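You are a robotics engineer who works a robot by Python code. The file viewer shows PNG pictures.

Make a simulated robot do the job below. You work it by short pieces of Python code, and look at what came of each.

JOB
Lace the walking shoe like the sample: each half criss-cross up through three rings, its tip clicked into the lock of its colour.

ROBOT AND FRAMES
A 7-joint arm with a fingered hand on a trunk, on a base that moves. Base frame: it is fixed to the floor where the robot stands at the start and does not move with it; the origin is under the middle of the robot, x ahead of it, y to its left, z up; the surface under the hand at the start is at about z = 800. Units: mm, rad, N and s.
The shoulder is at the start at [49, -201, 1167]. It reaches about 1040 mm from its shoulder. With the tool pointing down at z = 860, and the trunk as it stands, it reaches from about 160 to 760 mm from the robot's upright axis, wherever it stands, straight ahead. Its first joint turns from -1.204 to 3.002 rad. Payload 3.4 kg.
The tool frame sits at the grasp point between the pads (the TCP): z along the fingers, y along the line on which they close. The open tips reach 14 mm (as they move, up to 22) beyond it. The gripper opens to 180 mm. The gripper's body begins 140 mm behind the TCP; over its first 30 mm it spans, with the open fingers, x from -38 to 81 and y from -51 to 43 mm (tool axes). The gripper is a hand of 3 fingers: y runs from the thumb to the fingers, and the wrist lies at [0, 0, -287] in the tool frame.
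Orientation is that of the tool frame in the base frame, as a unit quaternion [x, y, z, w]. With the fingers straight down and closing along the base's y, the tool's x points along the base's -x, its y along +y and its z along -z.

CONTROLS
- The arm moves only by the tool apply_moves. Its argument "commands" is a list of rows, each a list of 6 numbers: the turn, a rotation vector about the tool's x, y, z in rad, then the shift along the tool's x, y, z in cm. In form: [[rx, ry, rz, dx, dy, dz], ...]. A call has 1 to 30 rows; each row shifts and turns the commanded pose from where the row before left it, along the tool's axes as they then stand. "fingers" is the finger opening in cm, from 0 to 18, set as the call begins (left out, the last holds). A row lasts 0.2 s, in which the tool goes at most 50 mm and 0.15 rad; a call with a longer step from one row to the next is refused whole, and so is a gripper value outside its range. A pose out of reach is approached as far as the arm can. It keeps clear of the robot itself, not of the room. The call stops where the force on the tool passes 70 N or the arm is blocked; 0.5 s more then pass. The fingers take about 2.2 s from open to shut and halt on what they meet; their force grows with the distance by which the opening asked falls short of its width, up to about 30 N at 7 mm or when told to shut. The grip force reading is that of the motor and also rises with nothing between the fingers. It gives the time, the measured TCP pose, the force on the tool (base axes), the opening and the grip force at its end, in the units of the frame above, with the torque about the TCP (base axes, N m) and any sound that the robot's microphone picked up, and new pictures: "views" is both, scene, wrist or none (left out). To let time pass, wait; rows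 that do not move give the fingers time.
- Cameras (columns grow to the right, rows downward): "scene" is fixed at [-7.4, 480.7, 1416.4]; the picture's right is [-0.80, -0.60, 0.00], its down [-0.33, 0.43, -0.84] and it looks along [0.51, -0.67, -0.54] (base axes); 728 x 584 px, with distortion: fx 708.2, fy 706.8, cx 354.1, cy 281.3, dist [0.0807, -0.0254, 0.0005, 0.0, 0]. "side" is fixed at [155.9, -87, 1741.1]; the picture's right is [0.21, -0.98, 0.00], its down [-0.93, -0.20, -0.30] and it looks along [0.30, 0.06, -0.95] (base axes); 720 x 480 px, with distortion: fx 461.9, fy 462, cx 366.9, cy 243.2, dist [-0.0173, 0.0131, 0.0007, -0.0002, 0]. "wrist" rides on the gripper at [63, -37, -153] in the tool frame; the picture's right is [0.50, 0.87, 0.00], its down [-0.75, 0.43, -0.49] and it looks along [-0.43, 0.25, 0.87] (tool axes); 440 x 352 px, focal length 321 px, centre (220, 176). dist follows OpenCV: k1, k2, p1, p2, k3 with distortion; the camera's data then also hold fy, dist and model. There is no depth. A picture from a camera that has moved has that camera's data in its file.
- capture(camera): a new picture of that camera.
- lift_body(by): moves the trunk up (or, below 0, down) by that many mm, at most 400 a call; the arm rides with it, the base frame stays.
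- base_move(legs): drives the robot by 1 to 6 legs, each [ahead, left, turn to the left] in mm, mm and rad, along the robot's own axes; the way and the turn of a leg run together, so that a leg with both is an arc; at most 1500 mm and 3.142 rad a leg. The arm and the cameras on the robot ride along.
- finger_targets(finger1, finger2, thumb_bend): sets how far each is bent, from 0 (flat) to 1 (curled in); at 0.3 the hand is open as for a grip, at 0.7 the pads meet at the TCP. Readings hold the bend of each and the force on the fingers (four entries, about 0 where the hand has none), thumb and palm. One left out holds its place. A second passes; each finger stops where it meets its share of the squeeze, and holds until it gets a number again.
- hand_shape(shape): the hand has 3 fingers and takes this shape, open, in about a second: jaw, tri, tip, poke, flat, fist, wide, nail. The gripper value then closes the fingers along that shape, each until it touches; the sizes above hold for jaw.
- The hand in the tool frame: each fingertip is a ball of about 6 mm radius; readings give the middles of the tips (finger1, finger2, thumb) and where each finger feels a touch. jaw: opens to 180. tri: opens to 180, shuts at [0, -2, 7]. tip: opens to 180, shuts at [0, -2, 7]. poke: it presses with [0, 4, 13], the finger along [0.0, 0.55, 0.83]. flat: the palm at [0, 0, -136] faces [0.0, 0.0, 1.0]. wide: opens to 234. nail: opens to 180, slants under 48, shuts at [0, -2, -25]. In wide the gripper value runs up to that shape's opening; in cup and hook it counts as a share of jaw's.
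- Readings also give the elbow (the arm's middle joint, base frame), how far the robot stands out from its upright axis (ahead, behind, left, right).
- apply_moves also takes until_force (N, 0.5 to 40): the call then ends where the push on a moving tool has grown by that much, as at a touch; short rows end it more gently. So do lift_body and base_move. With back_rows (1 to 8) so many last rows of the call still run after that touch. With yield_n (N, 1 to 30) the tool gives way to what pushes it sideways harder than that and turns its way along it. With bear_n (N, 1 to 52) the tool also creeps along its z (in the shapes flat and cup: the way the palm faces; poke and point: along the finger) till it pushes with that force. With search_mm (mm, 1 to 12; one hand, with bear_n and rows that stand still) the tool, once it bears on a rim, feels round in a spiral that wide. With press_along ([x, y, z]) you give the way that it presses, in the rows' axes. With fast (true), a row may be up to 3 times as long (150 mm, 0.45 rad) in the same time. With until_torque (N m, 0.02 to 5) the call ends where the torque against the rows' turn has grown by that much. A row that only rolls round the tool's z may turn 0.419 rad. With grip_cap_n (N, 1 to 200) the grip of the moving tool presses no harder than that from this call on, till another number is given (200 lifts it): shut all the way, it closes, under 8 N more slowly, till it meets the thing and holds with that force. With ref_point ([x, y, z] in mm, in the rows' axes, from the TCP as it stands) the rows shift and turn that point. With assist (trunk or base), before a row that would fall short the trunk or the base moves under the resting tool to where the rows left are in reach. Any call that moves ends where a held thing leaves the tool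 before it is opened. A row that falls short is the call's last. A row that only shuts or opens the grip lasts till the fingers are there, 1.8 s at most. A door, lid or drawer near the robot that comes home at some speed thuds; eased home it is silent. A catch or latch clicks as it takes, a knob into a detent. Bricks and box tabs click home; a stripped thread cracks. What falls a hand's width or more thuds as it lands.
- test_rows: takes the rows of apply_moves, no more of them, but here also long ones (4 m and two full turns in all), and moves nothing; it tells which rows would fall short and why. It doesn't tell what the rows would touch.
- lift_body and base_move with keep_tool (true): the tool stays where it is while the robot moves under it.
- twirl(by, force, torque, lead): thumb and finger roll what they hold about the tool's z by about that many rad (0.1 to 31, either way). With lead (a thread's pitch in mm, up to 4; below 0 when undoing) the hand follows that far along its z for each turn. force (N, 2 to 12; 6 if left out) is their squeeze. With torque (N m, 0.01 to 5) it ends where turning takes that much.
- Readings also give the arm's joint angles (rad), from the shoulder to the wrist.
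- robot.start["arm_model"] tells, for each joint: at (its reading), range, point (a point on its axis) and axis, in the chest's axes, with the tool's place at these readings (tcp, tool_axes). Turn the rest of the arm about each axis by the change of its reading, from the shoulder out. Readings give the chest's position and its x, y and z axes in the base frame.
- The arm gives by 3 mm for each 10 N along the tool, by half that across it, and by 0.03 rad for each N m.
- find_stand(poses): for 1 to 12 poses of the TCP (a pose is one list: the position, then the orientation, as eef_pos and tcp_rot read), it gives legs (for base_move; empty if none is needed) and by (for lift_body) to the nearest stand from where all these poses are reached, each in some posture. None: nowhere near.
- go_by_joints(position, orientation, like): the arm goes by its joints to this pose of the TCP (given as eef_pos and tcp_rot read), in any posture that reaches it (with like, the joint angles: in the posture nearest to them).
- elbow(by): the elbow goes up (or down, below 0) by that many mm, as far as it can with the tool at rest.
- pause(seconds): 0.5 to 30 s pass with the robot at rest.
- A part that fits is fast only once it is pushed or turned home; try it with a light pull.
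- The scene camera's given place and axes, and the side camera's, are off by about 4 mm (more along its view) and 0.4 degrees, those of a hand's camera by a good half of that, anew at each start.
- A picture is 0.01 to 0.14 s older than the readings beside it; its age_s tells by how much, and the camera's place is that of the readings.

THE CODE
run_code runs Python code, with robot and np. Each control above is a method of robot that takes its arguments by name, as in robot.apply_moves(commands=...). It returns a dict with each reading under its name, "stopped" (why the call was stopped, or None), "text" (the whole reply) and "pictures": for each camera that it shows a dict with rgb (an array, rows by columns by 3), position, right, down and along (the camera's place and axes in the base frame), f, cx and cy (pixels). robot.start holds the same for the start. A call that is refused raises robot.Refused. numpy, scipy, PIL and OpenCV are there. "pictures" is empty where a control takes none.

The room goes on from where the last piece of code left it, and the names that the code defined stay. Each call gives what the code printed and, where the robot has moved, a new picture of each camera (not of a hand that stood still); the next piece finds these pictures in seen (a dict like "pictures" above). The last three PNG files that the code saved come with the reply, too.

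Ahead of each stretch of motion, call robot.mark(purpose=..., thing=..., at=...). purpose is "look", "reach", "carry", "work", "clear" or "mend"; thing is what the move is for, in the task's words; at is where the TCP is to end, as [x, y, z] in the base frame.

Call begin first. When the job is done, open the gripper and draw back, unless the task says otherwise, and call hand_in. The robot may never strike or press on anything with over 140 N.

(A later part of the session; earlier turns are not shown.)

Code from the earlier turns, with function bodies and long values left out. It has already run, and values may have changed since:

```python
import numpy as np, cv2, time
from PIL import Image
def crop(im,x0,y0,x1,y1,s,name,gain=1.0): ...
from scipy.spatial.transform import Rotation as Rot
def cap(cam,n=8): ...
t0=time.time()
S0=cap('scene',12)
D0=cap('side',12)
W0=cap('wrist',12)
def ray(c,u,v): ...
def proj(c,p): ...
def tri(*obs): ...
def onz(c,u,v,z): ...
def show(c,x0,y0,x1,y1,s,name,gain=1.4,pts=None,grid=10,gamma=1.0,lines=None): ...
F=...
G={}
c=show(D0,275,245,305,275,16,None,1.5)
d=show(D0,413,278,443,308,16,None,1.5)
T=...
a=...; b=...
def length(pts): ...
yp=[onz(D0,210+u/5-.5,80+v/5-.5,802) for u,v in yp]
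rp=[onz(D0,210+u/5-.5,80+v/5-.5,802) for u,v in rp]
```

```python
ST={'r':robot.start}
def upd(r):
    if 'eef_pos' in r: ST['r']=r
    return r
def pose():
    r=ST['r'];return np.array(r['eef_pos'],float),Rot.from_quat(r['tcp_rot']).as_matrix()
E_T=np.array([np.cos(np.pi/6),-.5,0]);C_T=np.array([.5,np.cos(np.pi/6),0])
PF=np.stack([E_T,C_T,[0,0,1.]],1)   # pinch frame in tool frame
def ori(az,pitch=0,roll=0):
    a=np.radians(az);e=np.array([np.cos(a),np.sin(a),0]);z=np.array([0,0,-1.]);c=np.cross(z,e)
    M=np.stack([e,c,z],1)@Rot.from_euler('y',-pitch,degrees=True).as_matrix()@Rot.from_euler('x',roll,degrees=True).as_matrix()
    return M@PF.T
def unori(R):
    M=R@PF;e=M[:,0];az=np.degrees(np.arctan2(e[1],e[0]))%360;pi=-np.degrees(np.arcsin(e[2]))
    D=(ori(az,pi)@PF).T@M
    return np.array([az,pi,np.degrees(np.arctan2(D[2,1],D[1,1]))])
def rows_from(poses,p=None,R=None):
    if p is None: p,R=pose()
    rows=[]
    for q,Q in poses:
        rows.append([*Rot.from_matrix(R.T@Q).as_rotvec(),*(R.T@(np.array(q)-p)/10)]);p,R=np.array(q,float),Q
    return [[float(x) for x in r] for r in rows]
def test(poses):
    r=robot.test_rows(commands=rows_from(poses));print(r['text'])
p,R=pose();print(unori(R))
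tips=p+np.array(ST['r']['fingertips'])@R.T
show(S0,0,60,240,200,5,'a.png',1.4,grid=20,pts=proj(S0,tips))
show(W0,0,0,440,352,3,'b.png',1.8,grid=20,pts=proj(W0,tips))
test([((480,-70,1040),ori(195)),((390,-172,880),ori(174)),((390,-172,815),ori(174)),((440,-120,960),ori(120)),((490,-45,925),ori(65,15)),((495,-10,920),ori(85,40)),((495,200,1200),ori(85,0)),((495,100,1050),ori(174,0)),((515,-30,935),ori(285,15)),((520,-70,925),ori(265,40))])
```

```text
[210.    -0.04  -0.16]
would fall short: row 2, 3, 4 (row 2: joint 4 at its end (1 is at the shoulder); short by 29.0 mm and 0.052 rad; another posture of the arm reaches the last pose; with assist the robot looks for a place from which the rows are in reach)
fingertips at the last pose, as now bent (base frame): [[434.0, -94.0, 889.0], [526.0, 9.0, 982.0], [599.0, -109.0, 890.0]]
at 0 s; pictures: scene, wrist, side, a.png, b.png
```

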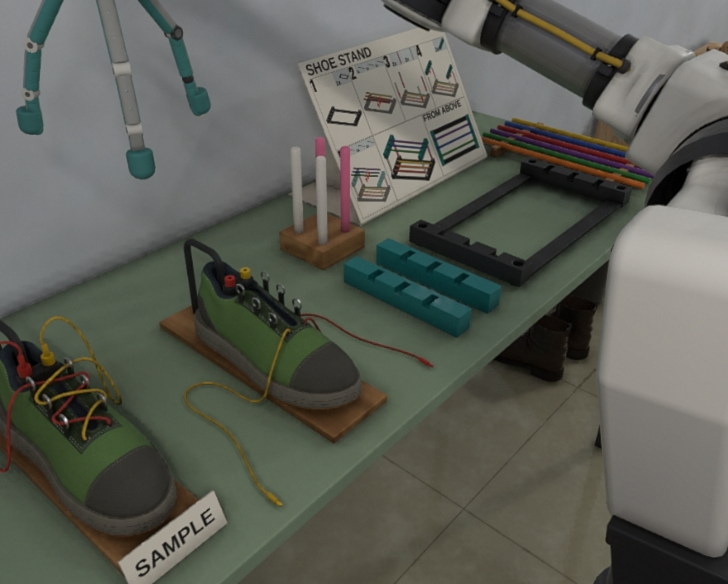

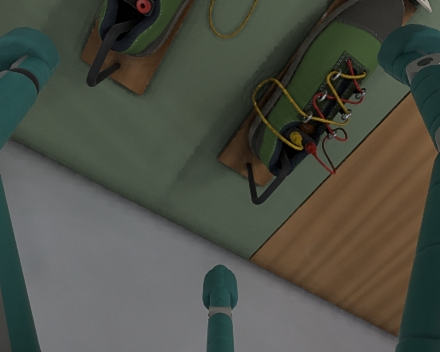

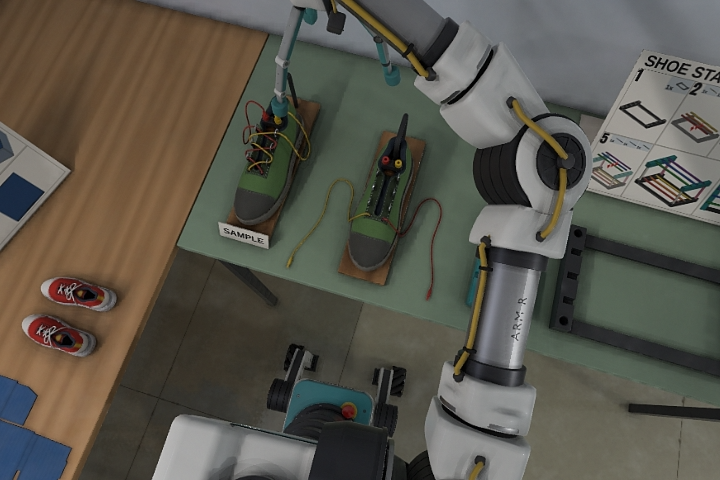

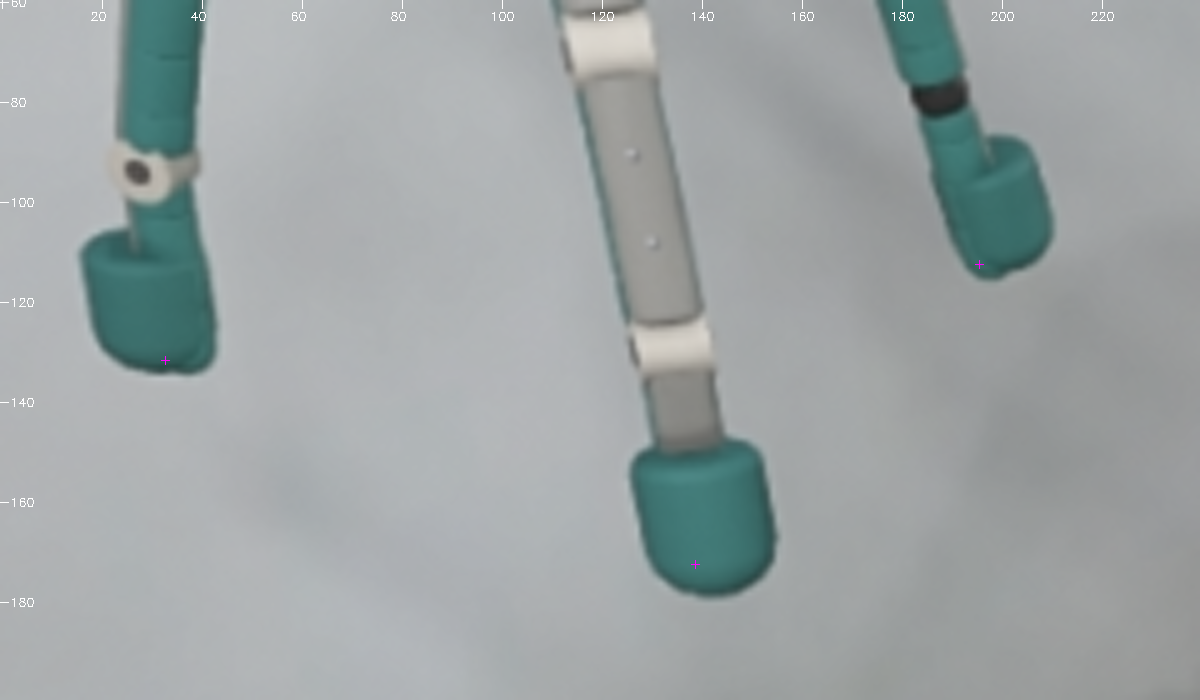

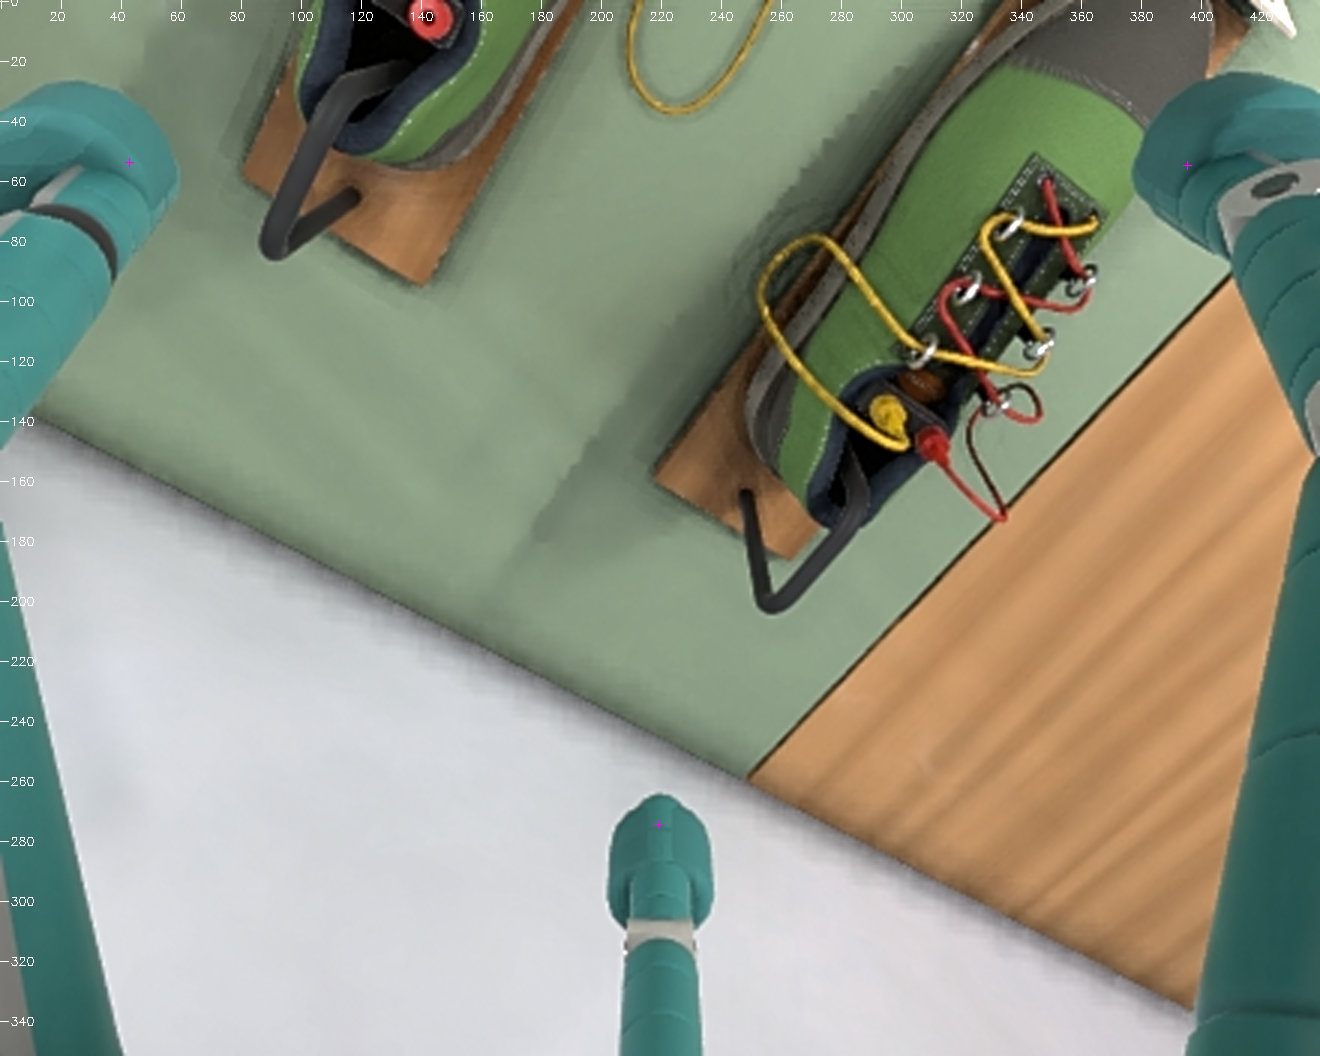

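```python
from scipy.optimize import least_squares
AM=robot.start['arm_model'];q0=np.array(AM['at']);AP=np.array(AM['point']);AA=np.array(AM['axis']);AA/=np.linalg.norm(AA,axis=1)[:,None]
RNG=np.array(AM['range'])
def fk(q,cp=None,cR=None):
    if cp is None: cp=np.array(ST['r']['chest position'],float)
    if cR is None: cR=np.array(ST['r']['chest axes'],float).T
    R=np.eye(3);t=np.zeros(3);pts=[]
    for i in range(7):
        pts.append(R@AP[i]+t)
        Ri=Rot.from_rotvec(AA[i]*(q[i]-q0[i])).as_matrix()
        t=t+R@(AP[i]-Ri@AP[i]);R=R@Ri
    p=R@np.array(AM['tcp'])+t;Rt=R@np.array(AM['tool_axes']).T
    return cp+cR@p,cR@Rt,cp+np.array(pts)@cR.T
print(fk(q0))
for q4 in [0.035,1,1.5,2,2.513]:
    q=q0.copy();q[3]=q4;P_=fk(q)[2];print(q4,np.linalg.norm(P_[5]-P_[1]))
def ik(p,R,qs,dz=0,w=0.02):
    cp=np.array(robot.start['chest position'],float)+[0,0,dz];cR=np.array(robot.start['chest axes']).T
    mid=RNG.mean(1);half=(RNG[:,1]-RNG[:,0])/2
    def f(q):
        a,B,_=fk(q,cp,cR);return np.r_[(a-p)/10,Rot.from_matrix(B@R.T).as_rotvec()*30,w*(q-qs),0.05*((q-mid)/half)**4]
    s=least_squares(f,np.clip(qs,RNG[:,0]+1e-3,RNG[:,1]-1e-3),bounds=(RNG[:,0],RNG[:,1]))
    return s.x,np.linalg.norm(s.fun[:6]),fk(s.x,cp,cR)[2][3]
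seq=[((480,-70,1040),ori(195)),((390,-172,880),ori(174)),((390,-172,815),ori(174)),((440,-120,960),ori(120)),((490,-45,925),ori(65,15)),((495,-10,920),ori(85,40)),((495,200,1200),ori(85,0)),((400,120,815),ori(174,0)),((515,-30,935),ori(285,15)),((520,-70,925),ori(265,40)),((450,-300,1100),ori(265,0))]
for dz in [100,180,260]:
    q=q0.copy();print(dz)
    for p,R in seq:
        q,e,el=ik(np.array(p,float),R,q,dz);print(p,q,round(e,2),el.round())
```

```text
(array([ 596.23,   72.34, 1155.6 ]), array([[-1.,  0.,  0.],
       [-0.,  1., -0.],
       [-0., -0., -1.]]), array([[  48.67, -125.4 , 1168.06],
       [  48.68, -200.3 , 1168.02],
       [ 159.11, -211.75, 1199.84],
       [ 416.36, -208.6 , 1285.7 ],
       [ 473.41, -120.3 , 1339.63],
       [ 595.29,   72.62, 1442.83],
       [ 595.49,   72.62, 1387.74]]))
0.035 745.1543000225595
1 715.1479470204091
1.5 633.4480426481117
2 512.429912841326
2.513 355.37407370439246
100
(480, -70, 1040) [ 1.91  0.68 -1.66  2.2   1.76 -1.51  0.2 ] 0.0 [ 359. -418. 1342.]
(390, -172, 880) [ 1.5   1.03 -1.77  2.5   1.24 -1.44  0.56] 0.0 [ 268. -515. 1225.]
(390, -172, 815) [ 1.28  1.01 -1.74  2.42  1.05 -1.41  0.53] 0.0 [ 261. -509. 1175.]
(440, -120, 960) [ 1.71  0.85 -1.69  2.38  1.53 -1.49  1.53] 0.0 [ 326. -469. 1277.]
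(490, -45, 925) [ 1.82  0.37 -1.9   1.95  1.71 -1.5   2.49] 0.0 [ 415. -312. 1316.]
(495, -10, 920) [ 1.85 -0.1  -2.09  1.61  1.84 -1.73  2.2 ] 0.0 [ 426. -136. 1321.]
(495, 200, 1200) [ 2.21 -0.05 -1.59  1.45  2.11 -1.59  2.11] 0.0 [ 377. -148. 1464.]
(400, 120, 815) [ 1.55  0.16 -1.93  2.03  1.28 -1.29  0.99] 0.0 [ 429. -231. 1210.]
(515, -30, 935) [ 1.6   0.71 -1.62  2.05  1.61 -1.28 -1.55] 0.0 [ 361. -426. 1246.]
(520, -70, 925) [ 1.32  1.06 -1.45  2.14  1.66 -0.88 -1.59] 0.0 [ 254. -520. 1197.]
(450, -300, 1100) [ 2.06  1.25 -1.64  2.28  1.87 -1.72 -1.48] 0.0 [ 191. -555. 1325.]
180
(480, -70, 1040) [ 1.71  0.69 -1.68  2.21  1.55 -1.48  0.22] 0.0 [ 367. -419. 1360.]
(390, -172, 880) [ 1.25  1.   -1.75  2.39  1.02 -1.39  0.52] 0.0 [ 261. -507. 1247.]
(390, -172, 815) [ 1.04  0.96 -1.69  2.27  0.88 -1.35  0.48] 0.0 [ 248. -496. 1200.]
(440, -120, 960) [ 1.44  0.84 -1.65  2.33  1.29 -1.5   1.51] 0.0 [ 320. -467. 1282.]
(490, -45, 925) [ 1.58  0.38 -1.85  1.89  1.5  -1.54  2.49] 0.0 [ 415. -314. 1309.]
(495, -10, 920) [ 1.64 -0.1  -2.1   1.52  1.66 -1.74  2.22] 0.0 [ 428. -135. 1323.]
(495, 200, 1200) [ 2.07 -0.03 -1.62  1.57  1.97 -1.51  2.19] 0.0 [ 402. -156. 1497.]
(400, 120, 815) [ 1.36  0.15 -1.97  1.9   1.12 -1.27  0.94] 0.0 [ 412. -228. 1221.]
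(515, -30, 935) [ 1.46  0.69 -1.67  2.    1.46 -1.2  -1.58] 0.0 [ 359. -419. 1279.]
(520, -70, 925) [ 1.16  1.01 -1.46  2.04  1.57 -0.8  -1.66] 0.0 [ 254. -508. 1239.]
(450, -300, 1100) [ 1.78  1.28 -1.57  2.33  1.67 -1.63 -1.48] 0.0 [ 189. -560. 1364.]
260
(480, -70, 1040) [ 1.51  0.68 -1.69  2.17  1.34 -1.46  0.21] 0.0 [ 364. -417. 1374.]
(390, -172, 880) [ 1.03  0.94 -1.71  2.24  0.85 -1.32  0.47] 0.0 [ 248. -493. 1275.]
(390, -172, 815) [ 0.86  0.88 -1.64  2.08  0.75 -1.27  0.41] 0.0 [ 233. -477. 1231.]
(440, -120, 960) [ 1.18  0.81 -1.59  2.23  1.07 -1.49  1.45] 0.0 [ 302. -458. 1292.]
(490, -45, 925) [ 1.34  0.37 -1.78  1.78  1.29 -1.58  2.44] 0.0 [ 398. -309. 1304.]
(495, -10, 920) [ 1.42 -0.11 -2.08  1.36  1.47 -1.76  2.17] 0.0 [ 413. -132. 1321.]
(495, 200, 1200) [ 1.9  -0.02 -1.65  1.64  1.8  -1.47  2.25] 0.0 [ 423. -160. 1516.]
(400, 120, 815) [ 1.18  0.13 -1.98  1.72  0.99 -1.23  0.85] 0.0 [ 383. -222. 1236.]
(515, -30, 935) [ 1.32  0.65 -1.7   1.89  1.33 -1.12 -1.62] 0.0 [ 354. -407. 1313.]
(520, -70, 925) [ 1.02  0.93 -1.46  1.91  1.52 -0.72 -1.76] 0.0 [ 254. -491. 1278.]
(450, -300, 1100) [ 1.49  1.28 -1.51  2.33  1.46 -1.53 -1.48] 0.0 [ 189. -559. 1405.]
at 0 s; pictures: none, as the robot has not moved
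```

```python
LOG=[]
def brief(r):
    p=np.array(r['eef_pos']);R=Rot.from_quat(r['tcp_rot']).as_matrix()
    print('t',r['clock'],'stop',r['stopped'],'pos',p,'ori',unori(R),'F',r['force'],'w',r['grip_width'],'bend',r['bend'],'ff',r['finger forces'])
    print('   tips',r['fingertips'],'q',np.array(r['joint angles']))
    known=('clock','eef_pos','tcp_rot','force:','ft_torque','grip_width','gripper_force','shape','bend','finger forces','fingertips','joint angles','elbow','trunk travel','robot x','stands out','chest')
    ex=[l for l in r['text'].split('\n') if not l.startswith(known)]
    if ex: print('   ',' | '.join(ex))
def path(wps,v=40,w=0.12,ease=True,p=None,R=None):
    """waypoints -> evenly paced poses (v mm, w rad a row), corners rounded, ends eased"""
    if p is None: p,R=pose()
    pts=[(np.array(p,float),R)]+[(np.array(a,float),b) for a,b in wps]
    cost=[max(np.linalg.norm(b[0]-a[0])/v,Rot.from_matrix(a[1].T@b[1]).magnitude()/w,1e-6) for a,b in zip(pts,pts[1:])]
    cum=np.r_[0,np.cumsum(cost)];tot=cum[-1]
    n=max(1,int(np.ceil(tot+(1.0 if ease and tot>1.5 else 0))))
    wt=np.ones(n)
    if ease and n>=3: wt[0]=wt[-1]=0.5
    ss=np.cumsum(wt)/wt.sum()*tot;out=[]
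    for s in ss:
        i=min(np.searchsorted(cum,s-1e-9)-1,len(cost)-1);i=max(i,0);f=(s-cum[i])/cost[i]
        a,b=pts[i],pts[i+1]
        out.append((a[0]+f*(b[0]-a[0]),a[1]@Rot.from_rotvec(f*Rot.from_matrix(a[1].T@b[1]).as_rotvec()).as_matrix()))
    return out
def go(wps,v=40,w=0.12,quiet=False,**kw):
    rows=rows_from(path(wps,v,w))
    while rows:
        n=30 if len(rows)<=30 else int(np.ceil(len(rows)/np.ceil(len(rows)/30)))
        r=upd(robot.apply_moves(commands=rows[:n],**kw));rows=rows[n:];kw.pop('fingers',None)
        if r['stopped']: break
    if not quiet: brief(r)
    return r
def snap(n=6,cams=('wrist','scene')):
    d={c:cap(c,n) for c in cams};d['pose']=pose();d['tips']=np.array(ST['r']['fingertips']);d['r']={k:v for k,v in ST['r'].items() if k!='pictures'};LOG.append(d);print('snap',len(LOG)-1);return d
LOG.append({'wrist':W0,'scene':S0,'side':D0,'pose':pose(),'tips':np.array(ST['r']['fingertips'])})
robot.mark(purpose='reach',thing='red lace tip',at=[390,-172,815])
r=upd(robot.lift_body(by=200,keep_tool=True));brief(r);print(r['text'])
test([((480,-75,1010),ori(192)),((390,-172,880),ori(174)),((390,-172,810),ori(174))])
```

```text
t 3.4 stop None pos [ 601.1   70.4 1150.9] ori [210.    -0.04  -0.16] F [-0.1, -1.1, 0.9] w 179.6 bend [0.3, 0.3, 0.3] ff [0.1, 0.1, 0.0, 0.0, 0.0, 0.0]
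   tips [[83.5, 48.0, 6.7], [-83.2, 48.0, 6.9], [0.3, -96.4, 7.2]] q [ 1.58  0.18 -1.4   1.47  1.56 -1.75 -0.28]
clock: 3.4
eef_pos: [601.1, 70.4, 1150.9]
tcp_rot: [0.0, 1.0, 0.001, -0.001]
force: [-0.1, -1.1, 0.9]
ft_torque: [-0.01, 0.01, 0.0]
grip_width: 179.6
gripper_force: 0.1
shape: jaw
bend: [0.3, 0.3, 0.3]
finger forces: [0.1, 0.1, 0.0, 0.0, 0.0, 0.0]
fingertips: [[83.5, 48.0, 6.7], [-83.2, 48.0, 6.9], [0.3, -96.4, 7.2]]
joint angles: [1.583, 0.176, -1.395, 1.468, 1.56, -1.747, -0.279]
elbow: [404.7, -239.4, 1378.9]
trunk travel left (down, up): [-475.0, 67.0]
robot x, y, heading: [-0.8, -0.8, -0.0]
stands out: [693.0, 256.0, 239.0, 311.0]
chest position: [6.1, -3.4, 1368.8]
chest axes: [[1.0, 0.0, -0.006], [0.0, 1.0, 0.002], [0.006, -0.002, 1.0]]
every row is in reach
fingertips at the last pose, as now bent (base frame): [[350.0, -85.0, 805.0], [484.0, -183.0, 805.0], [333.0, -250.0, 805.0]]
at 3 s; pictures: scene, wrist, side
```

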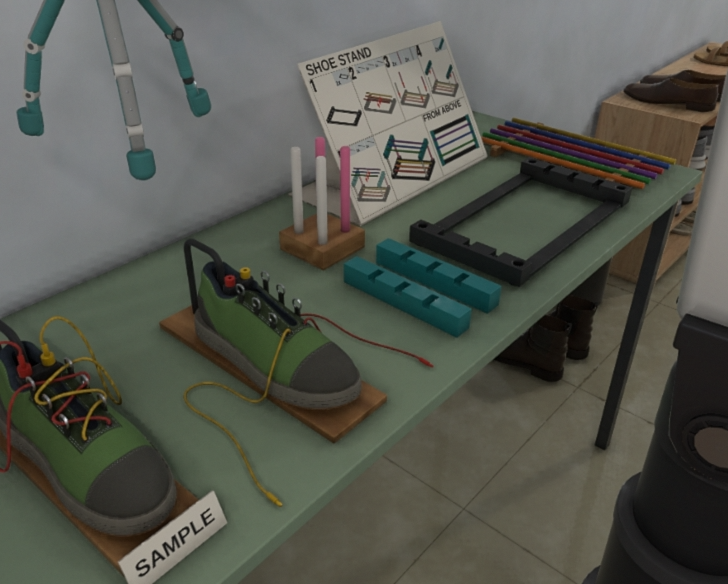

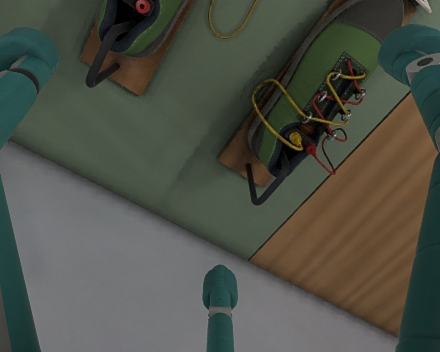

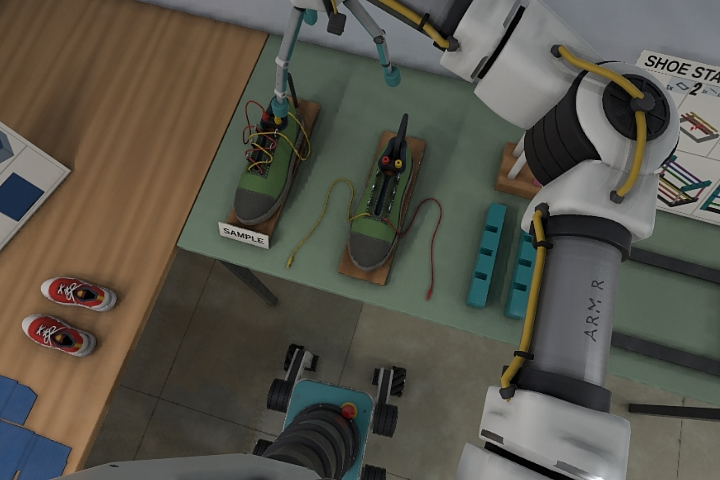

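```python
r=go([((470,-85,990),ori(190))],fingers=9)
d=snap(8,('wrist','scene','side'))
pts=[G[k] for k in ['L1','L2','L3','R1','R2','R3','lockR','lockY','rootR','rootY']]
show(d['wrist'],150,80,370,300,6,'a.png',1.8,pts=proj(d['wrist'],pts))
```

```text
t 6.3 stop None pos [467.9 -85.5 991.2] ori [189.85   0.15  -0.07] F [-0.2, 0.5, 0.2] w 90.4 bend [0.5, 0.5, 0.5] ff [0.0, 0.0, 0.1, 0.0, 0.0, 0.1]
   tips [[45.0, 25.8, 7.3], [-43.5, 26.2, 7.0], [-0.2, -52.1, 7.0]] q [ 1.29  0.7  -1.52  2.15  1.32 -1.58  0.23]
    joints allow a turn about the tool's z of: [2.793, -3.142]
snap 1
at 6 s; pictures: scene, wrist, side, a.png
```

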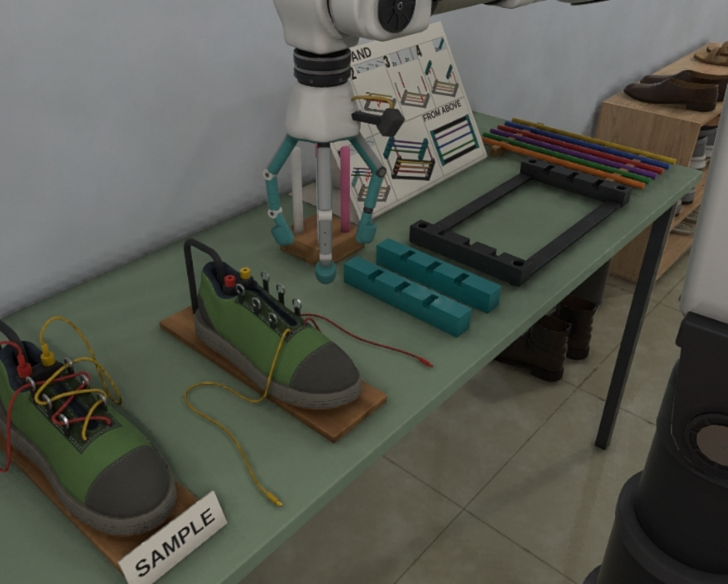

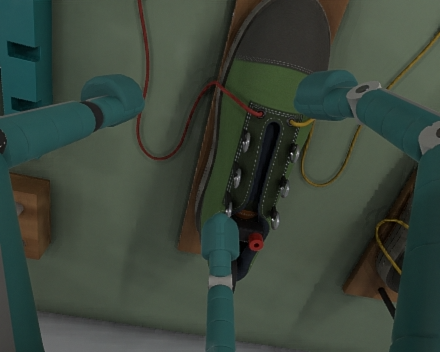

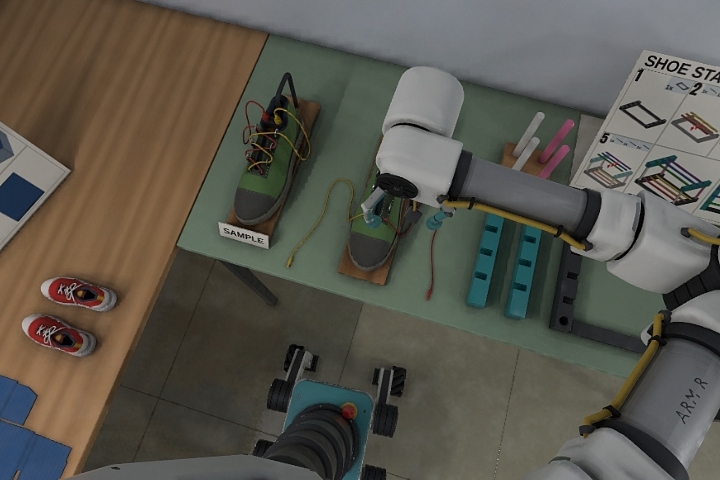

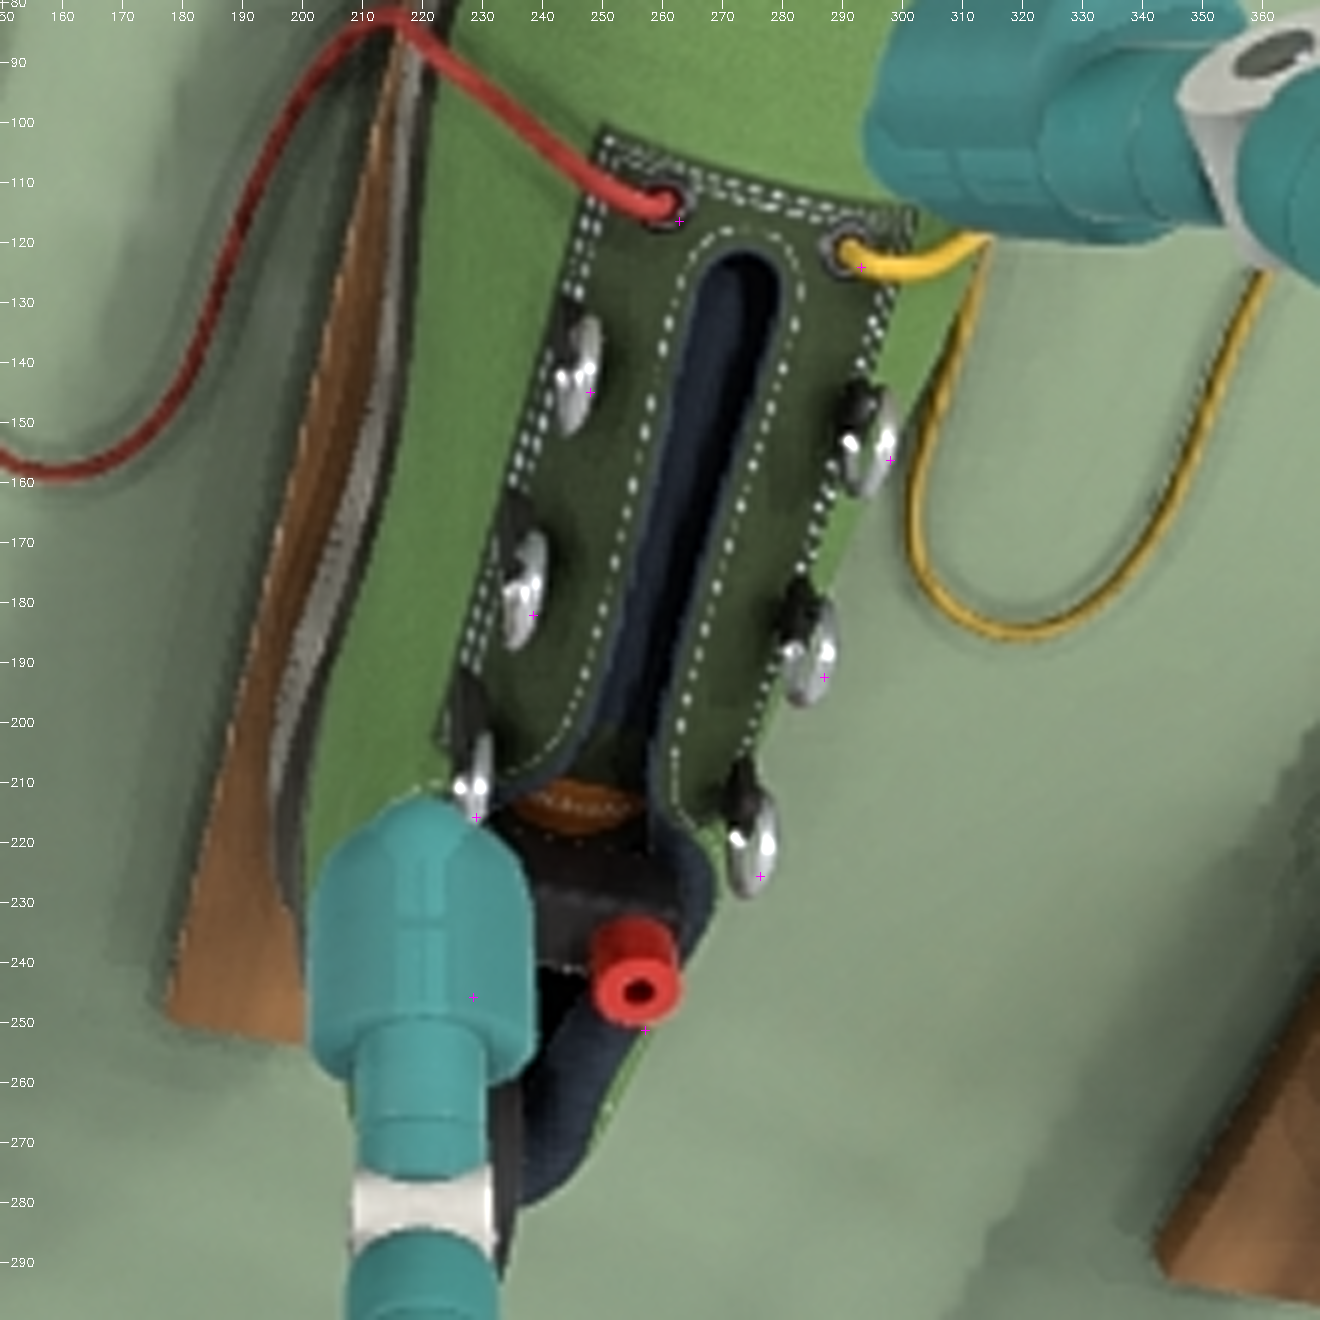

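```python
r=go([((392,-172,850),ori(174))],fingers=2.2)
d=snap(8,('wrist','scene','side'))
p,R=pose();tips=p+d['tips']@R.T
show(d['wrist'],140,40,300,200,7,'a.png',1.8,pts=proj(d['wrist'],[G['Rtip'],G['Rback'],*tips]))
u,v=proj(d['scene'],p)
show(d['scene'],u-60,v-70,u+60,v+60,9,'b.png',1.5,pts=proj(d['scene'],tips))
```

```text
t 8.0 stop None pos [ 392.5 -172.2  850.6] ori [174.25  -0.22  -0.05] F [-0.1, 0.3, -0.4] w 22.6 bend [0.66, 0.66, 0.65] ff [0.1, 0.1, 0.0, 0.0, 0.0, 0.0]
   tips [[13.8, 7.7, 6.7], [-13.5, 7.6, 6.7], [-0.3, -15.4, 7.1]] q [ 1.01  0.92 -1.66  2.23  0.96 -1.37  0.44]
    joints allow a turn about the tool's z of: [3.142, -3.665]
snap 2
at 8 s; pictures: scene, wrist, side, a.png, b.png
```

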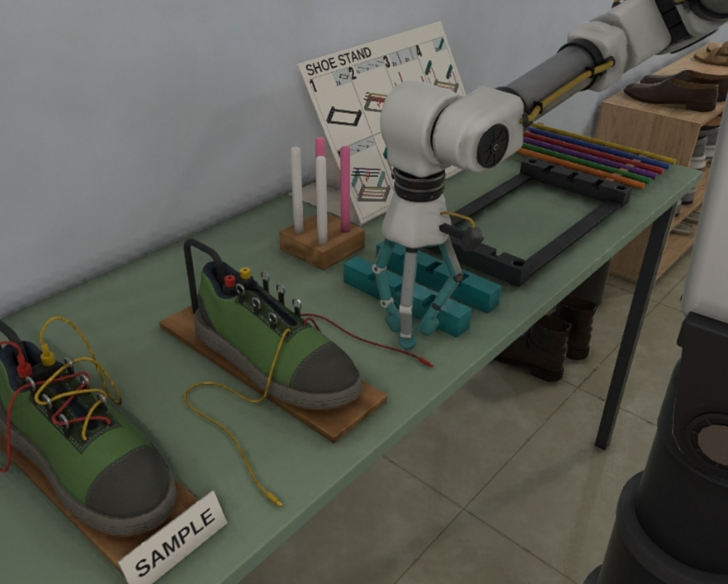

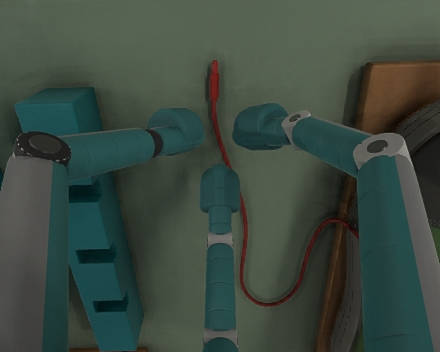

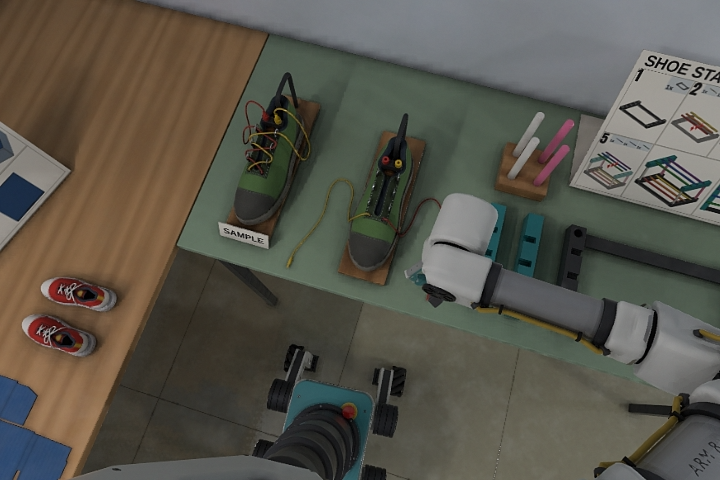

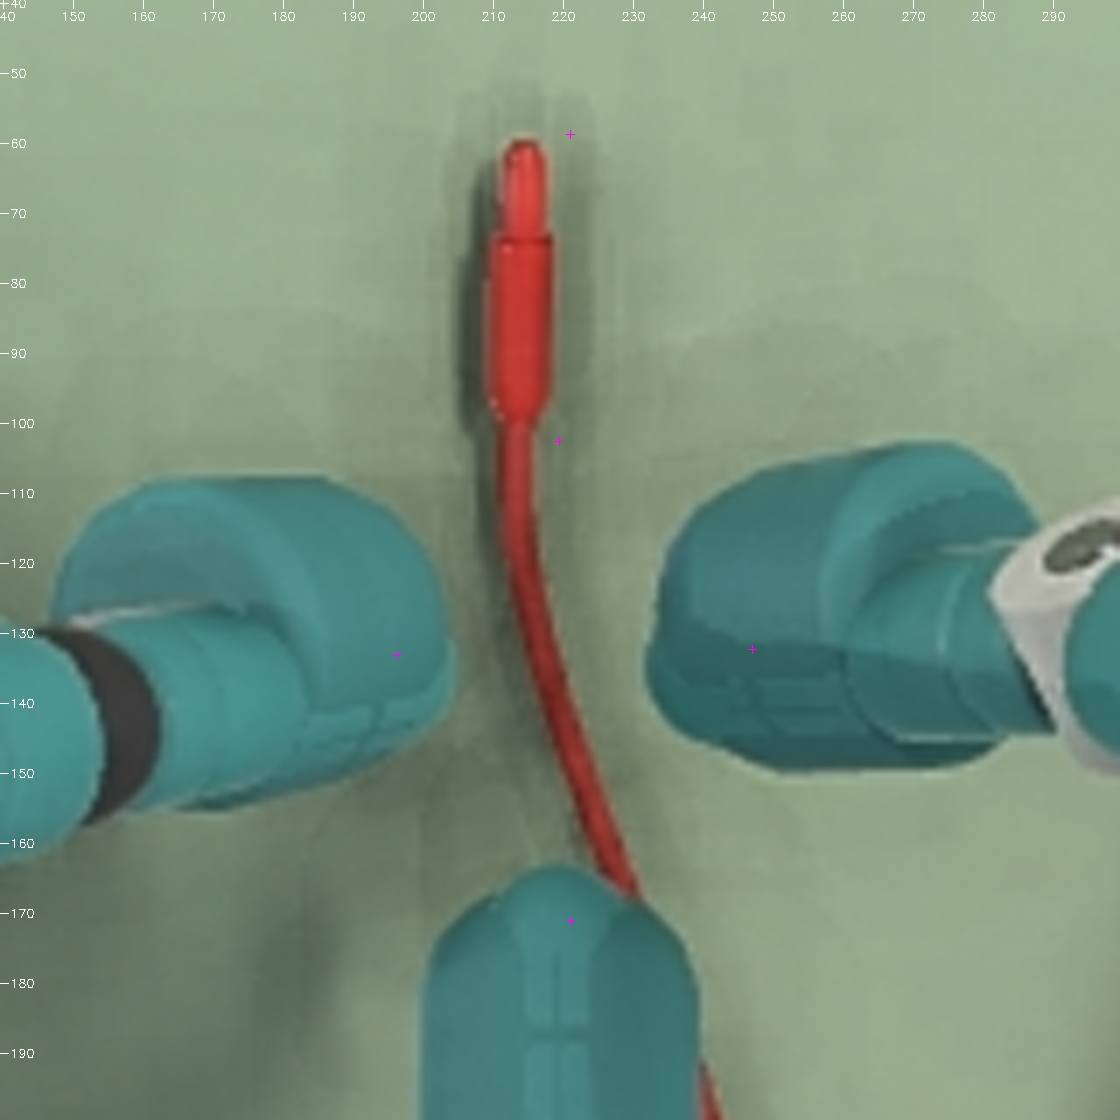

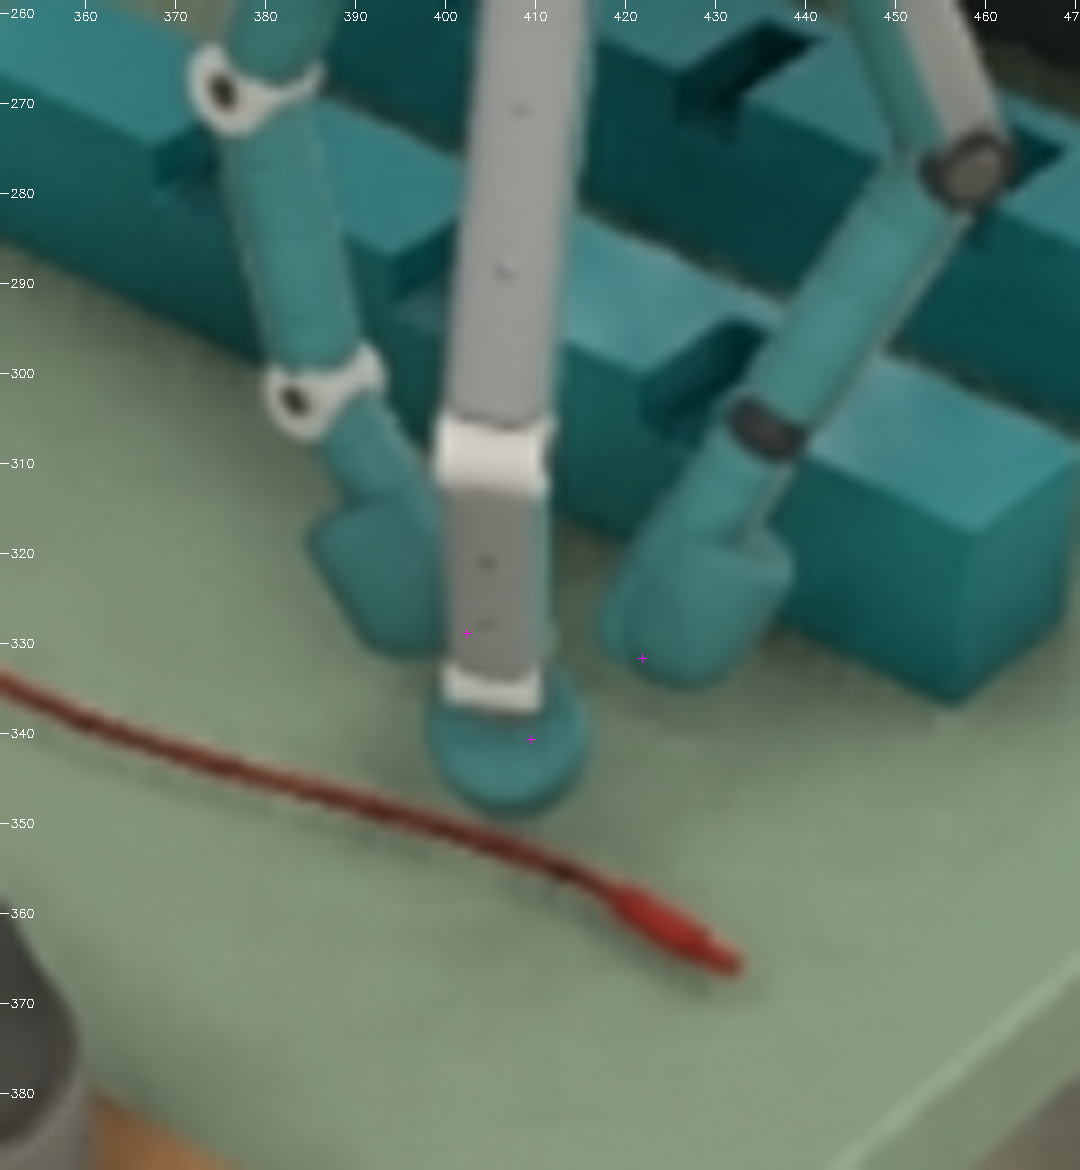

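```python
def circ3(c,p,r,n=40):
    o=np.array(c['position']);d=(p-o);d/=np.linalg.norm(d);a=np.cross(d,[0.3,0.2,1]);a/=np.linalg.norm(a);b=np.cross(d,a)
    t=np.linspace(0,2*np.pi,n);return proj(c,p+r*(np.outer(np.cos(t),a)+np.outer(np.sin(t),b)))
def tipsW(d):
    p,R=d['pose'];return p+d['tips']@R.T
ims=[]
for i in [0,1,2]:
    d=LOG[i];row=[]
    for t in tipsW(d):
        u,v=proj(d['wrist'],t);u=int(np.clip(u,30,409));v=int(np.clip(v,30,320))
        row.append(show(d['wrist'],u-30,v-30,u+30,v+30,7,None,1.8,lines=[circ3(d['wrist'],t,6.5)]))
    ims.append(np.hstack(row))
Image.fromarray(np.vstack(ims)).save('a.png')
ims=[]
for i in [0,1,2]:
    d=LOG[i];row=[]
    for t in tipsW(d):
        u,v=proj(d['scene'],t);u=int(np.clip(u,22,700));v=int(v)
        row.append(show(d['scene'],u-22,v-26,u+22,v+18,9,None,1.6,lines=[circ3(d['scene'],t,6.5)]))
    ims.append(np.hstack(row))
Image.fromarray(np.vstack(ims)).save('b.png')
for d in LOG:
    p,R=d['pose'];w=d['wrist'];print(R.T@(w['position']-p),R.T@w['right'],R.T@w['along'])
```

```text
[  63.51  -35.79 -153.55] [0.5  0.87 0.  ] [-0.43  0.25  0.87]
[  63.92  -37.25 -154.09] [ 0.5   0.87 -0.  ] [-0.43  0.25  0.87]
[  62.34  -37.13 -153.62] [ 0.5   0.87 -0.  ] [-0.43  0.25  0.87]
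at 8 s; pictures: a.png, b.png
```

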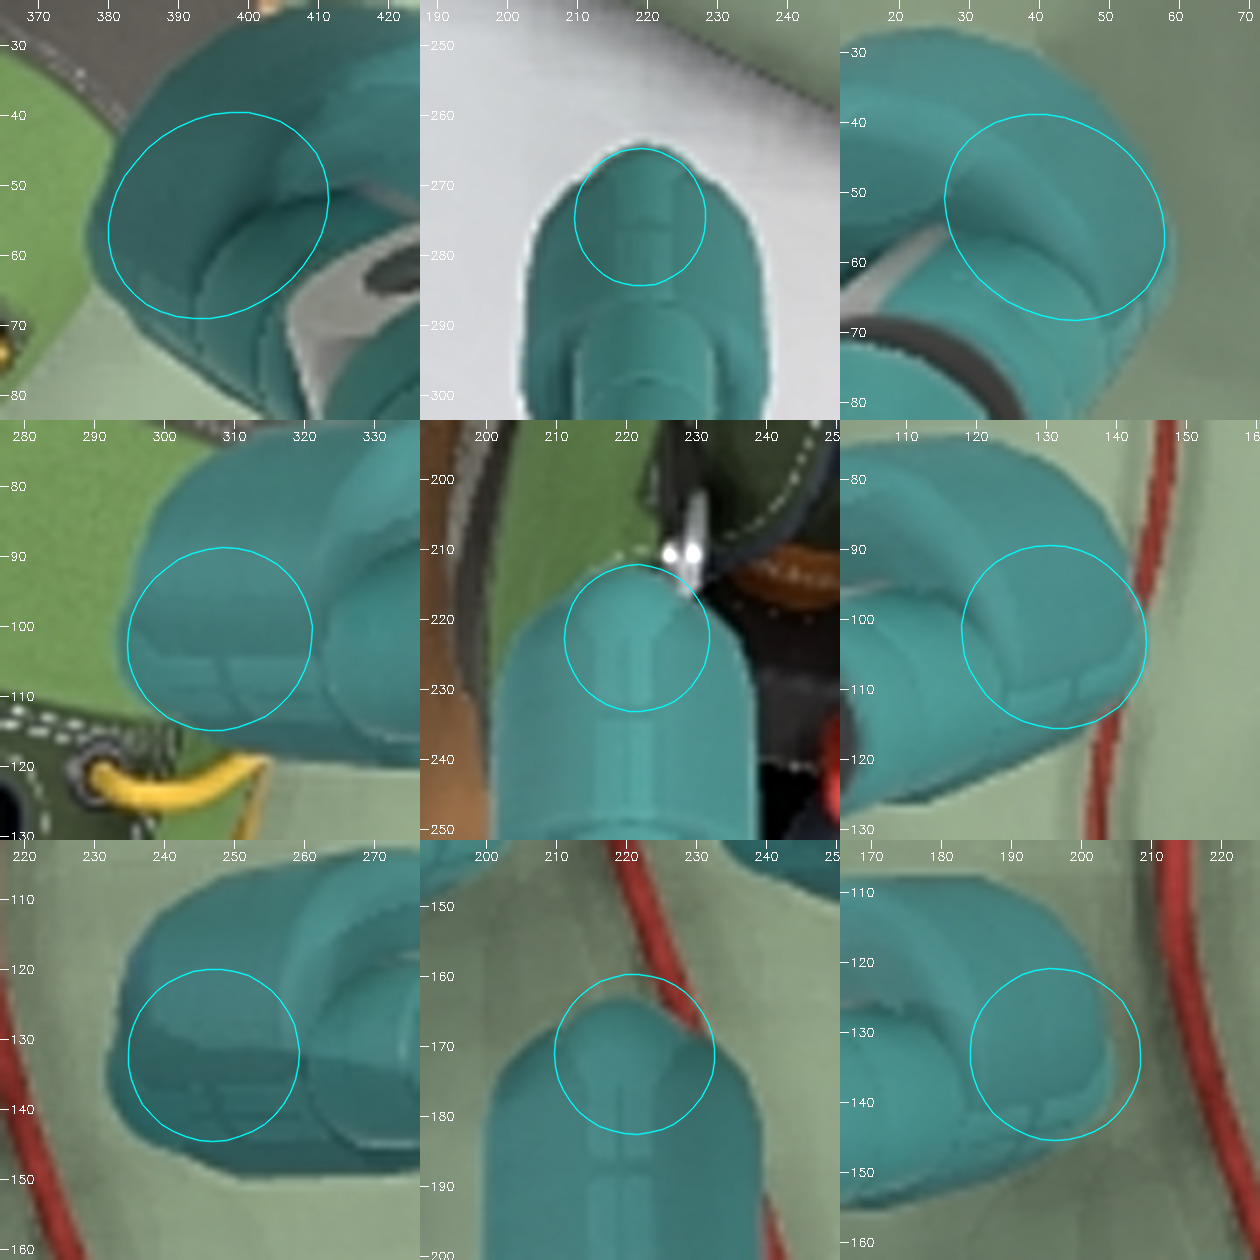

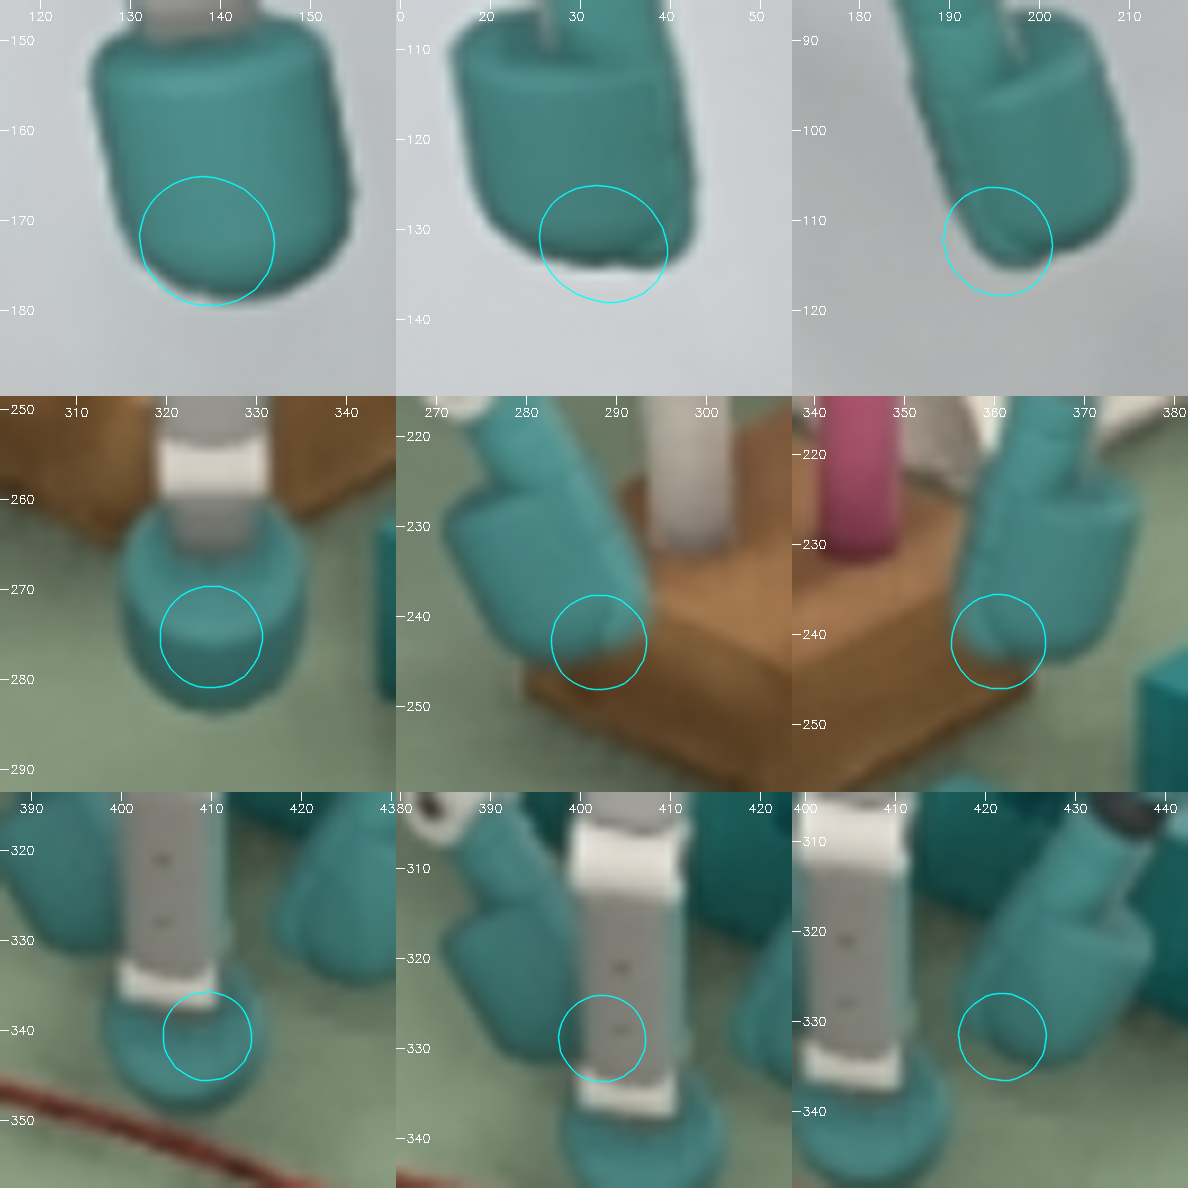

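```python
for i in range(2):
    w=robot.capture(camera='wrist')['pictures']['wrist'];print(w['position'],w['right'].round(4).tolist(),w['along'].round(4).tolist())
print(seen['wrist']['position'],LOG[2]['wrist']['position'],ST['r']['eef_pos'],ST['r']['tcp_rot'])
r=upd(robot.pause(seconds=0.5));brief(r);print(r['tcp_rot'])
w=robot.capture(camera='wrist')['pictures']['wrist'];p,R=pose();print(w['position'],R.T@(w['position']-p),(R.T@np.array([w['right'],w['down'],w['along']]).T).round(4).tolist())
w=robot.start['pictures']['wrist'];p=np.array(robot.start['eef_pos']);R=Rot.from_quat(robot.start['tcp_rot']).as_matrix();print(w['position'],W0['position'],R.T@(w['position']-p),(R.T@np.array([w['right'],w['down'],w['along']]).T).round(4).tolist())
```

```text
[ 320.8 -166.1 1004.5] [0.1005, 0.9949, 0.002] [0.4889, -0.0477, -0.8711]
[ 320.8 -166.1 1004.5] [0.1005, 0.9949, 0.002] [0.4889, -0.0477, -0.8711]
[ 320.8 -166.1 1004.5] [ 320.8 -166.1 1004.5] [392.5, -172.2, 850.6] [0.307, 0.952, 0.0, -0.002]
t 8.5 stop None pos [ 392.4 -172.3  850.6] ori [174.25  -0.22  -0.05] F [-0.6, 0.5, 0.6] w 21.5 bend [0.65, 0.65, 0.65] ff [0.1, 0.0, 0.0, 0.0, 0.0, 0.1]
   tips [[14.0, 7.9, 6.7], [-15.1, 8.9, 6.2], [0.3, -16.7, 8.3]] q [ 1.01  0.92 -1.66  2.23  0.96 -1.37  0.44]
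    mean force: [0.09, 0.22, 0.27]
[0.307, 0.952, 0.0, -0.002]
[ 320.7 -166.1 1004.5] [  62.4   -37.04 -153.62] [[0.4999, -0.7529, -0.4281], [0.866, 0.4344, 0.2476], [-0.0005, -0.4946, 0.8692]]
[ 537.8   33.3 1306.2] [ 537.8   33.3 1306.2] [  63.51  -35.79 -153.55] [[0.5004, -0.7538, -0.4259], [0.8658, 0.4362, 0.2454], [0.0009, -0.4916, 0.8708]]
at 9 s; pictures: scene, wrist, side
```

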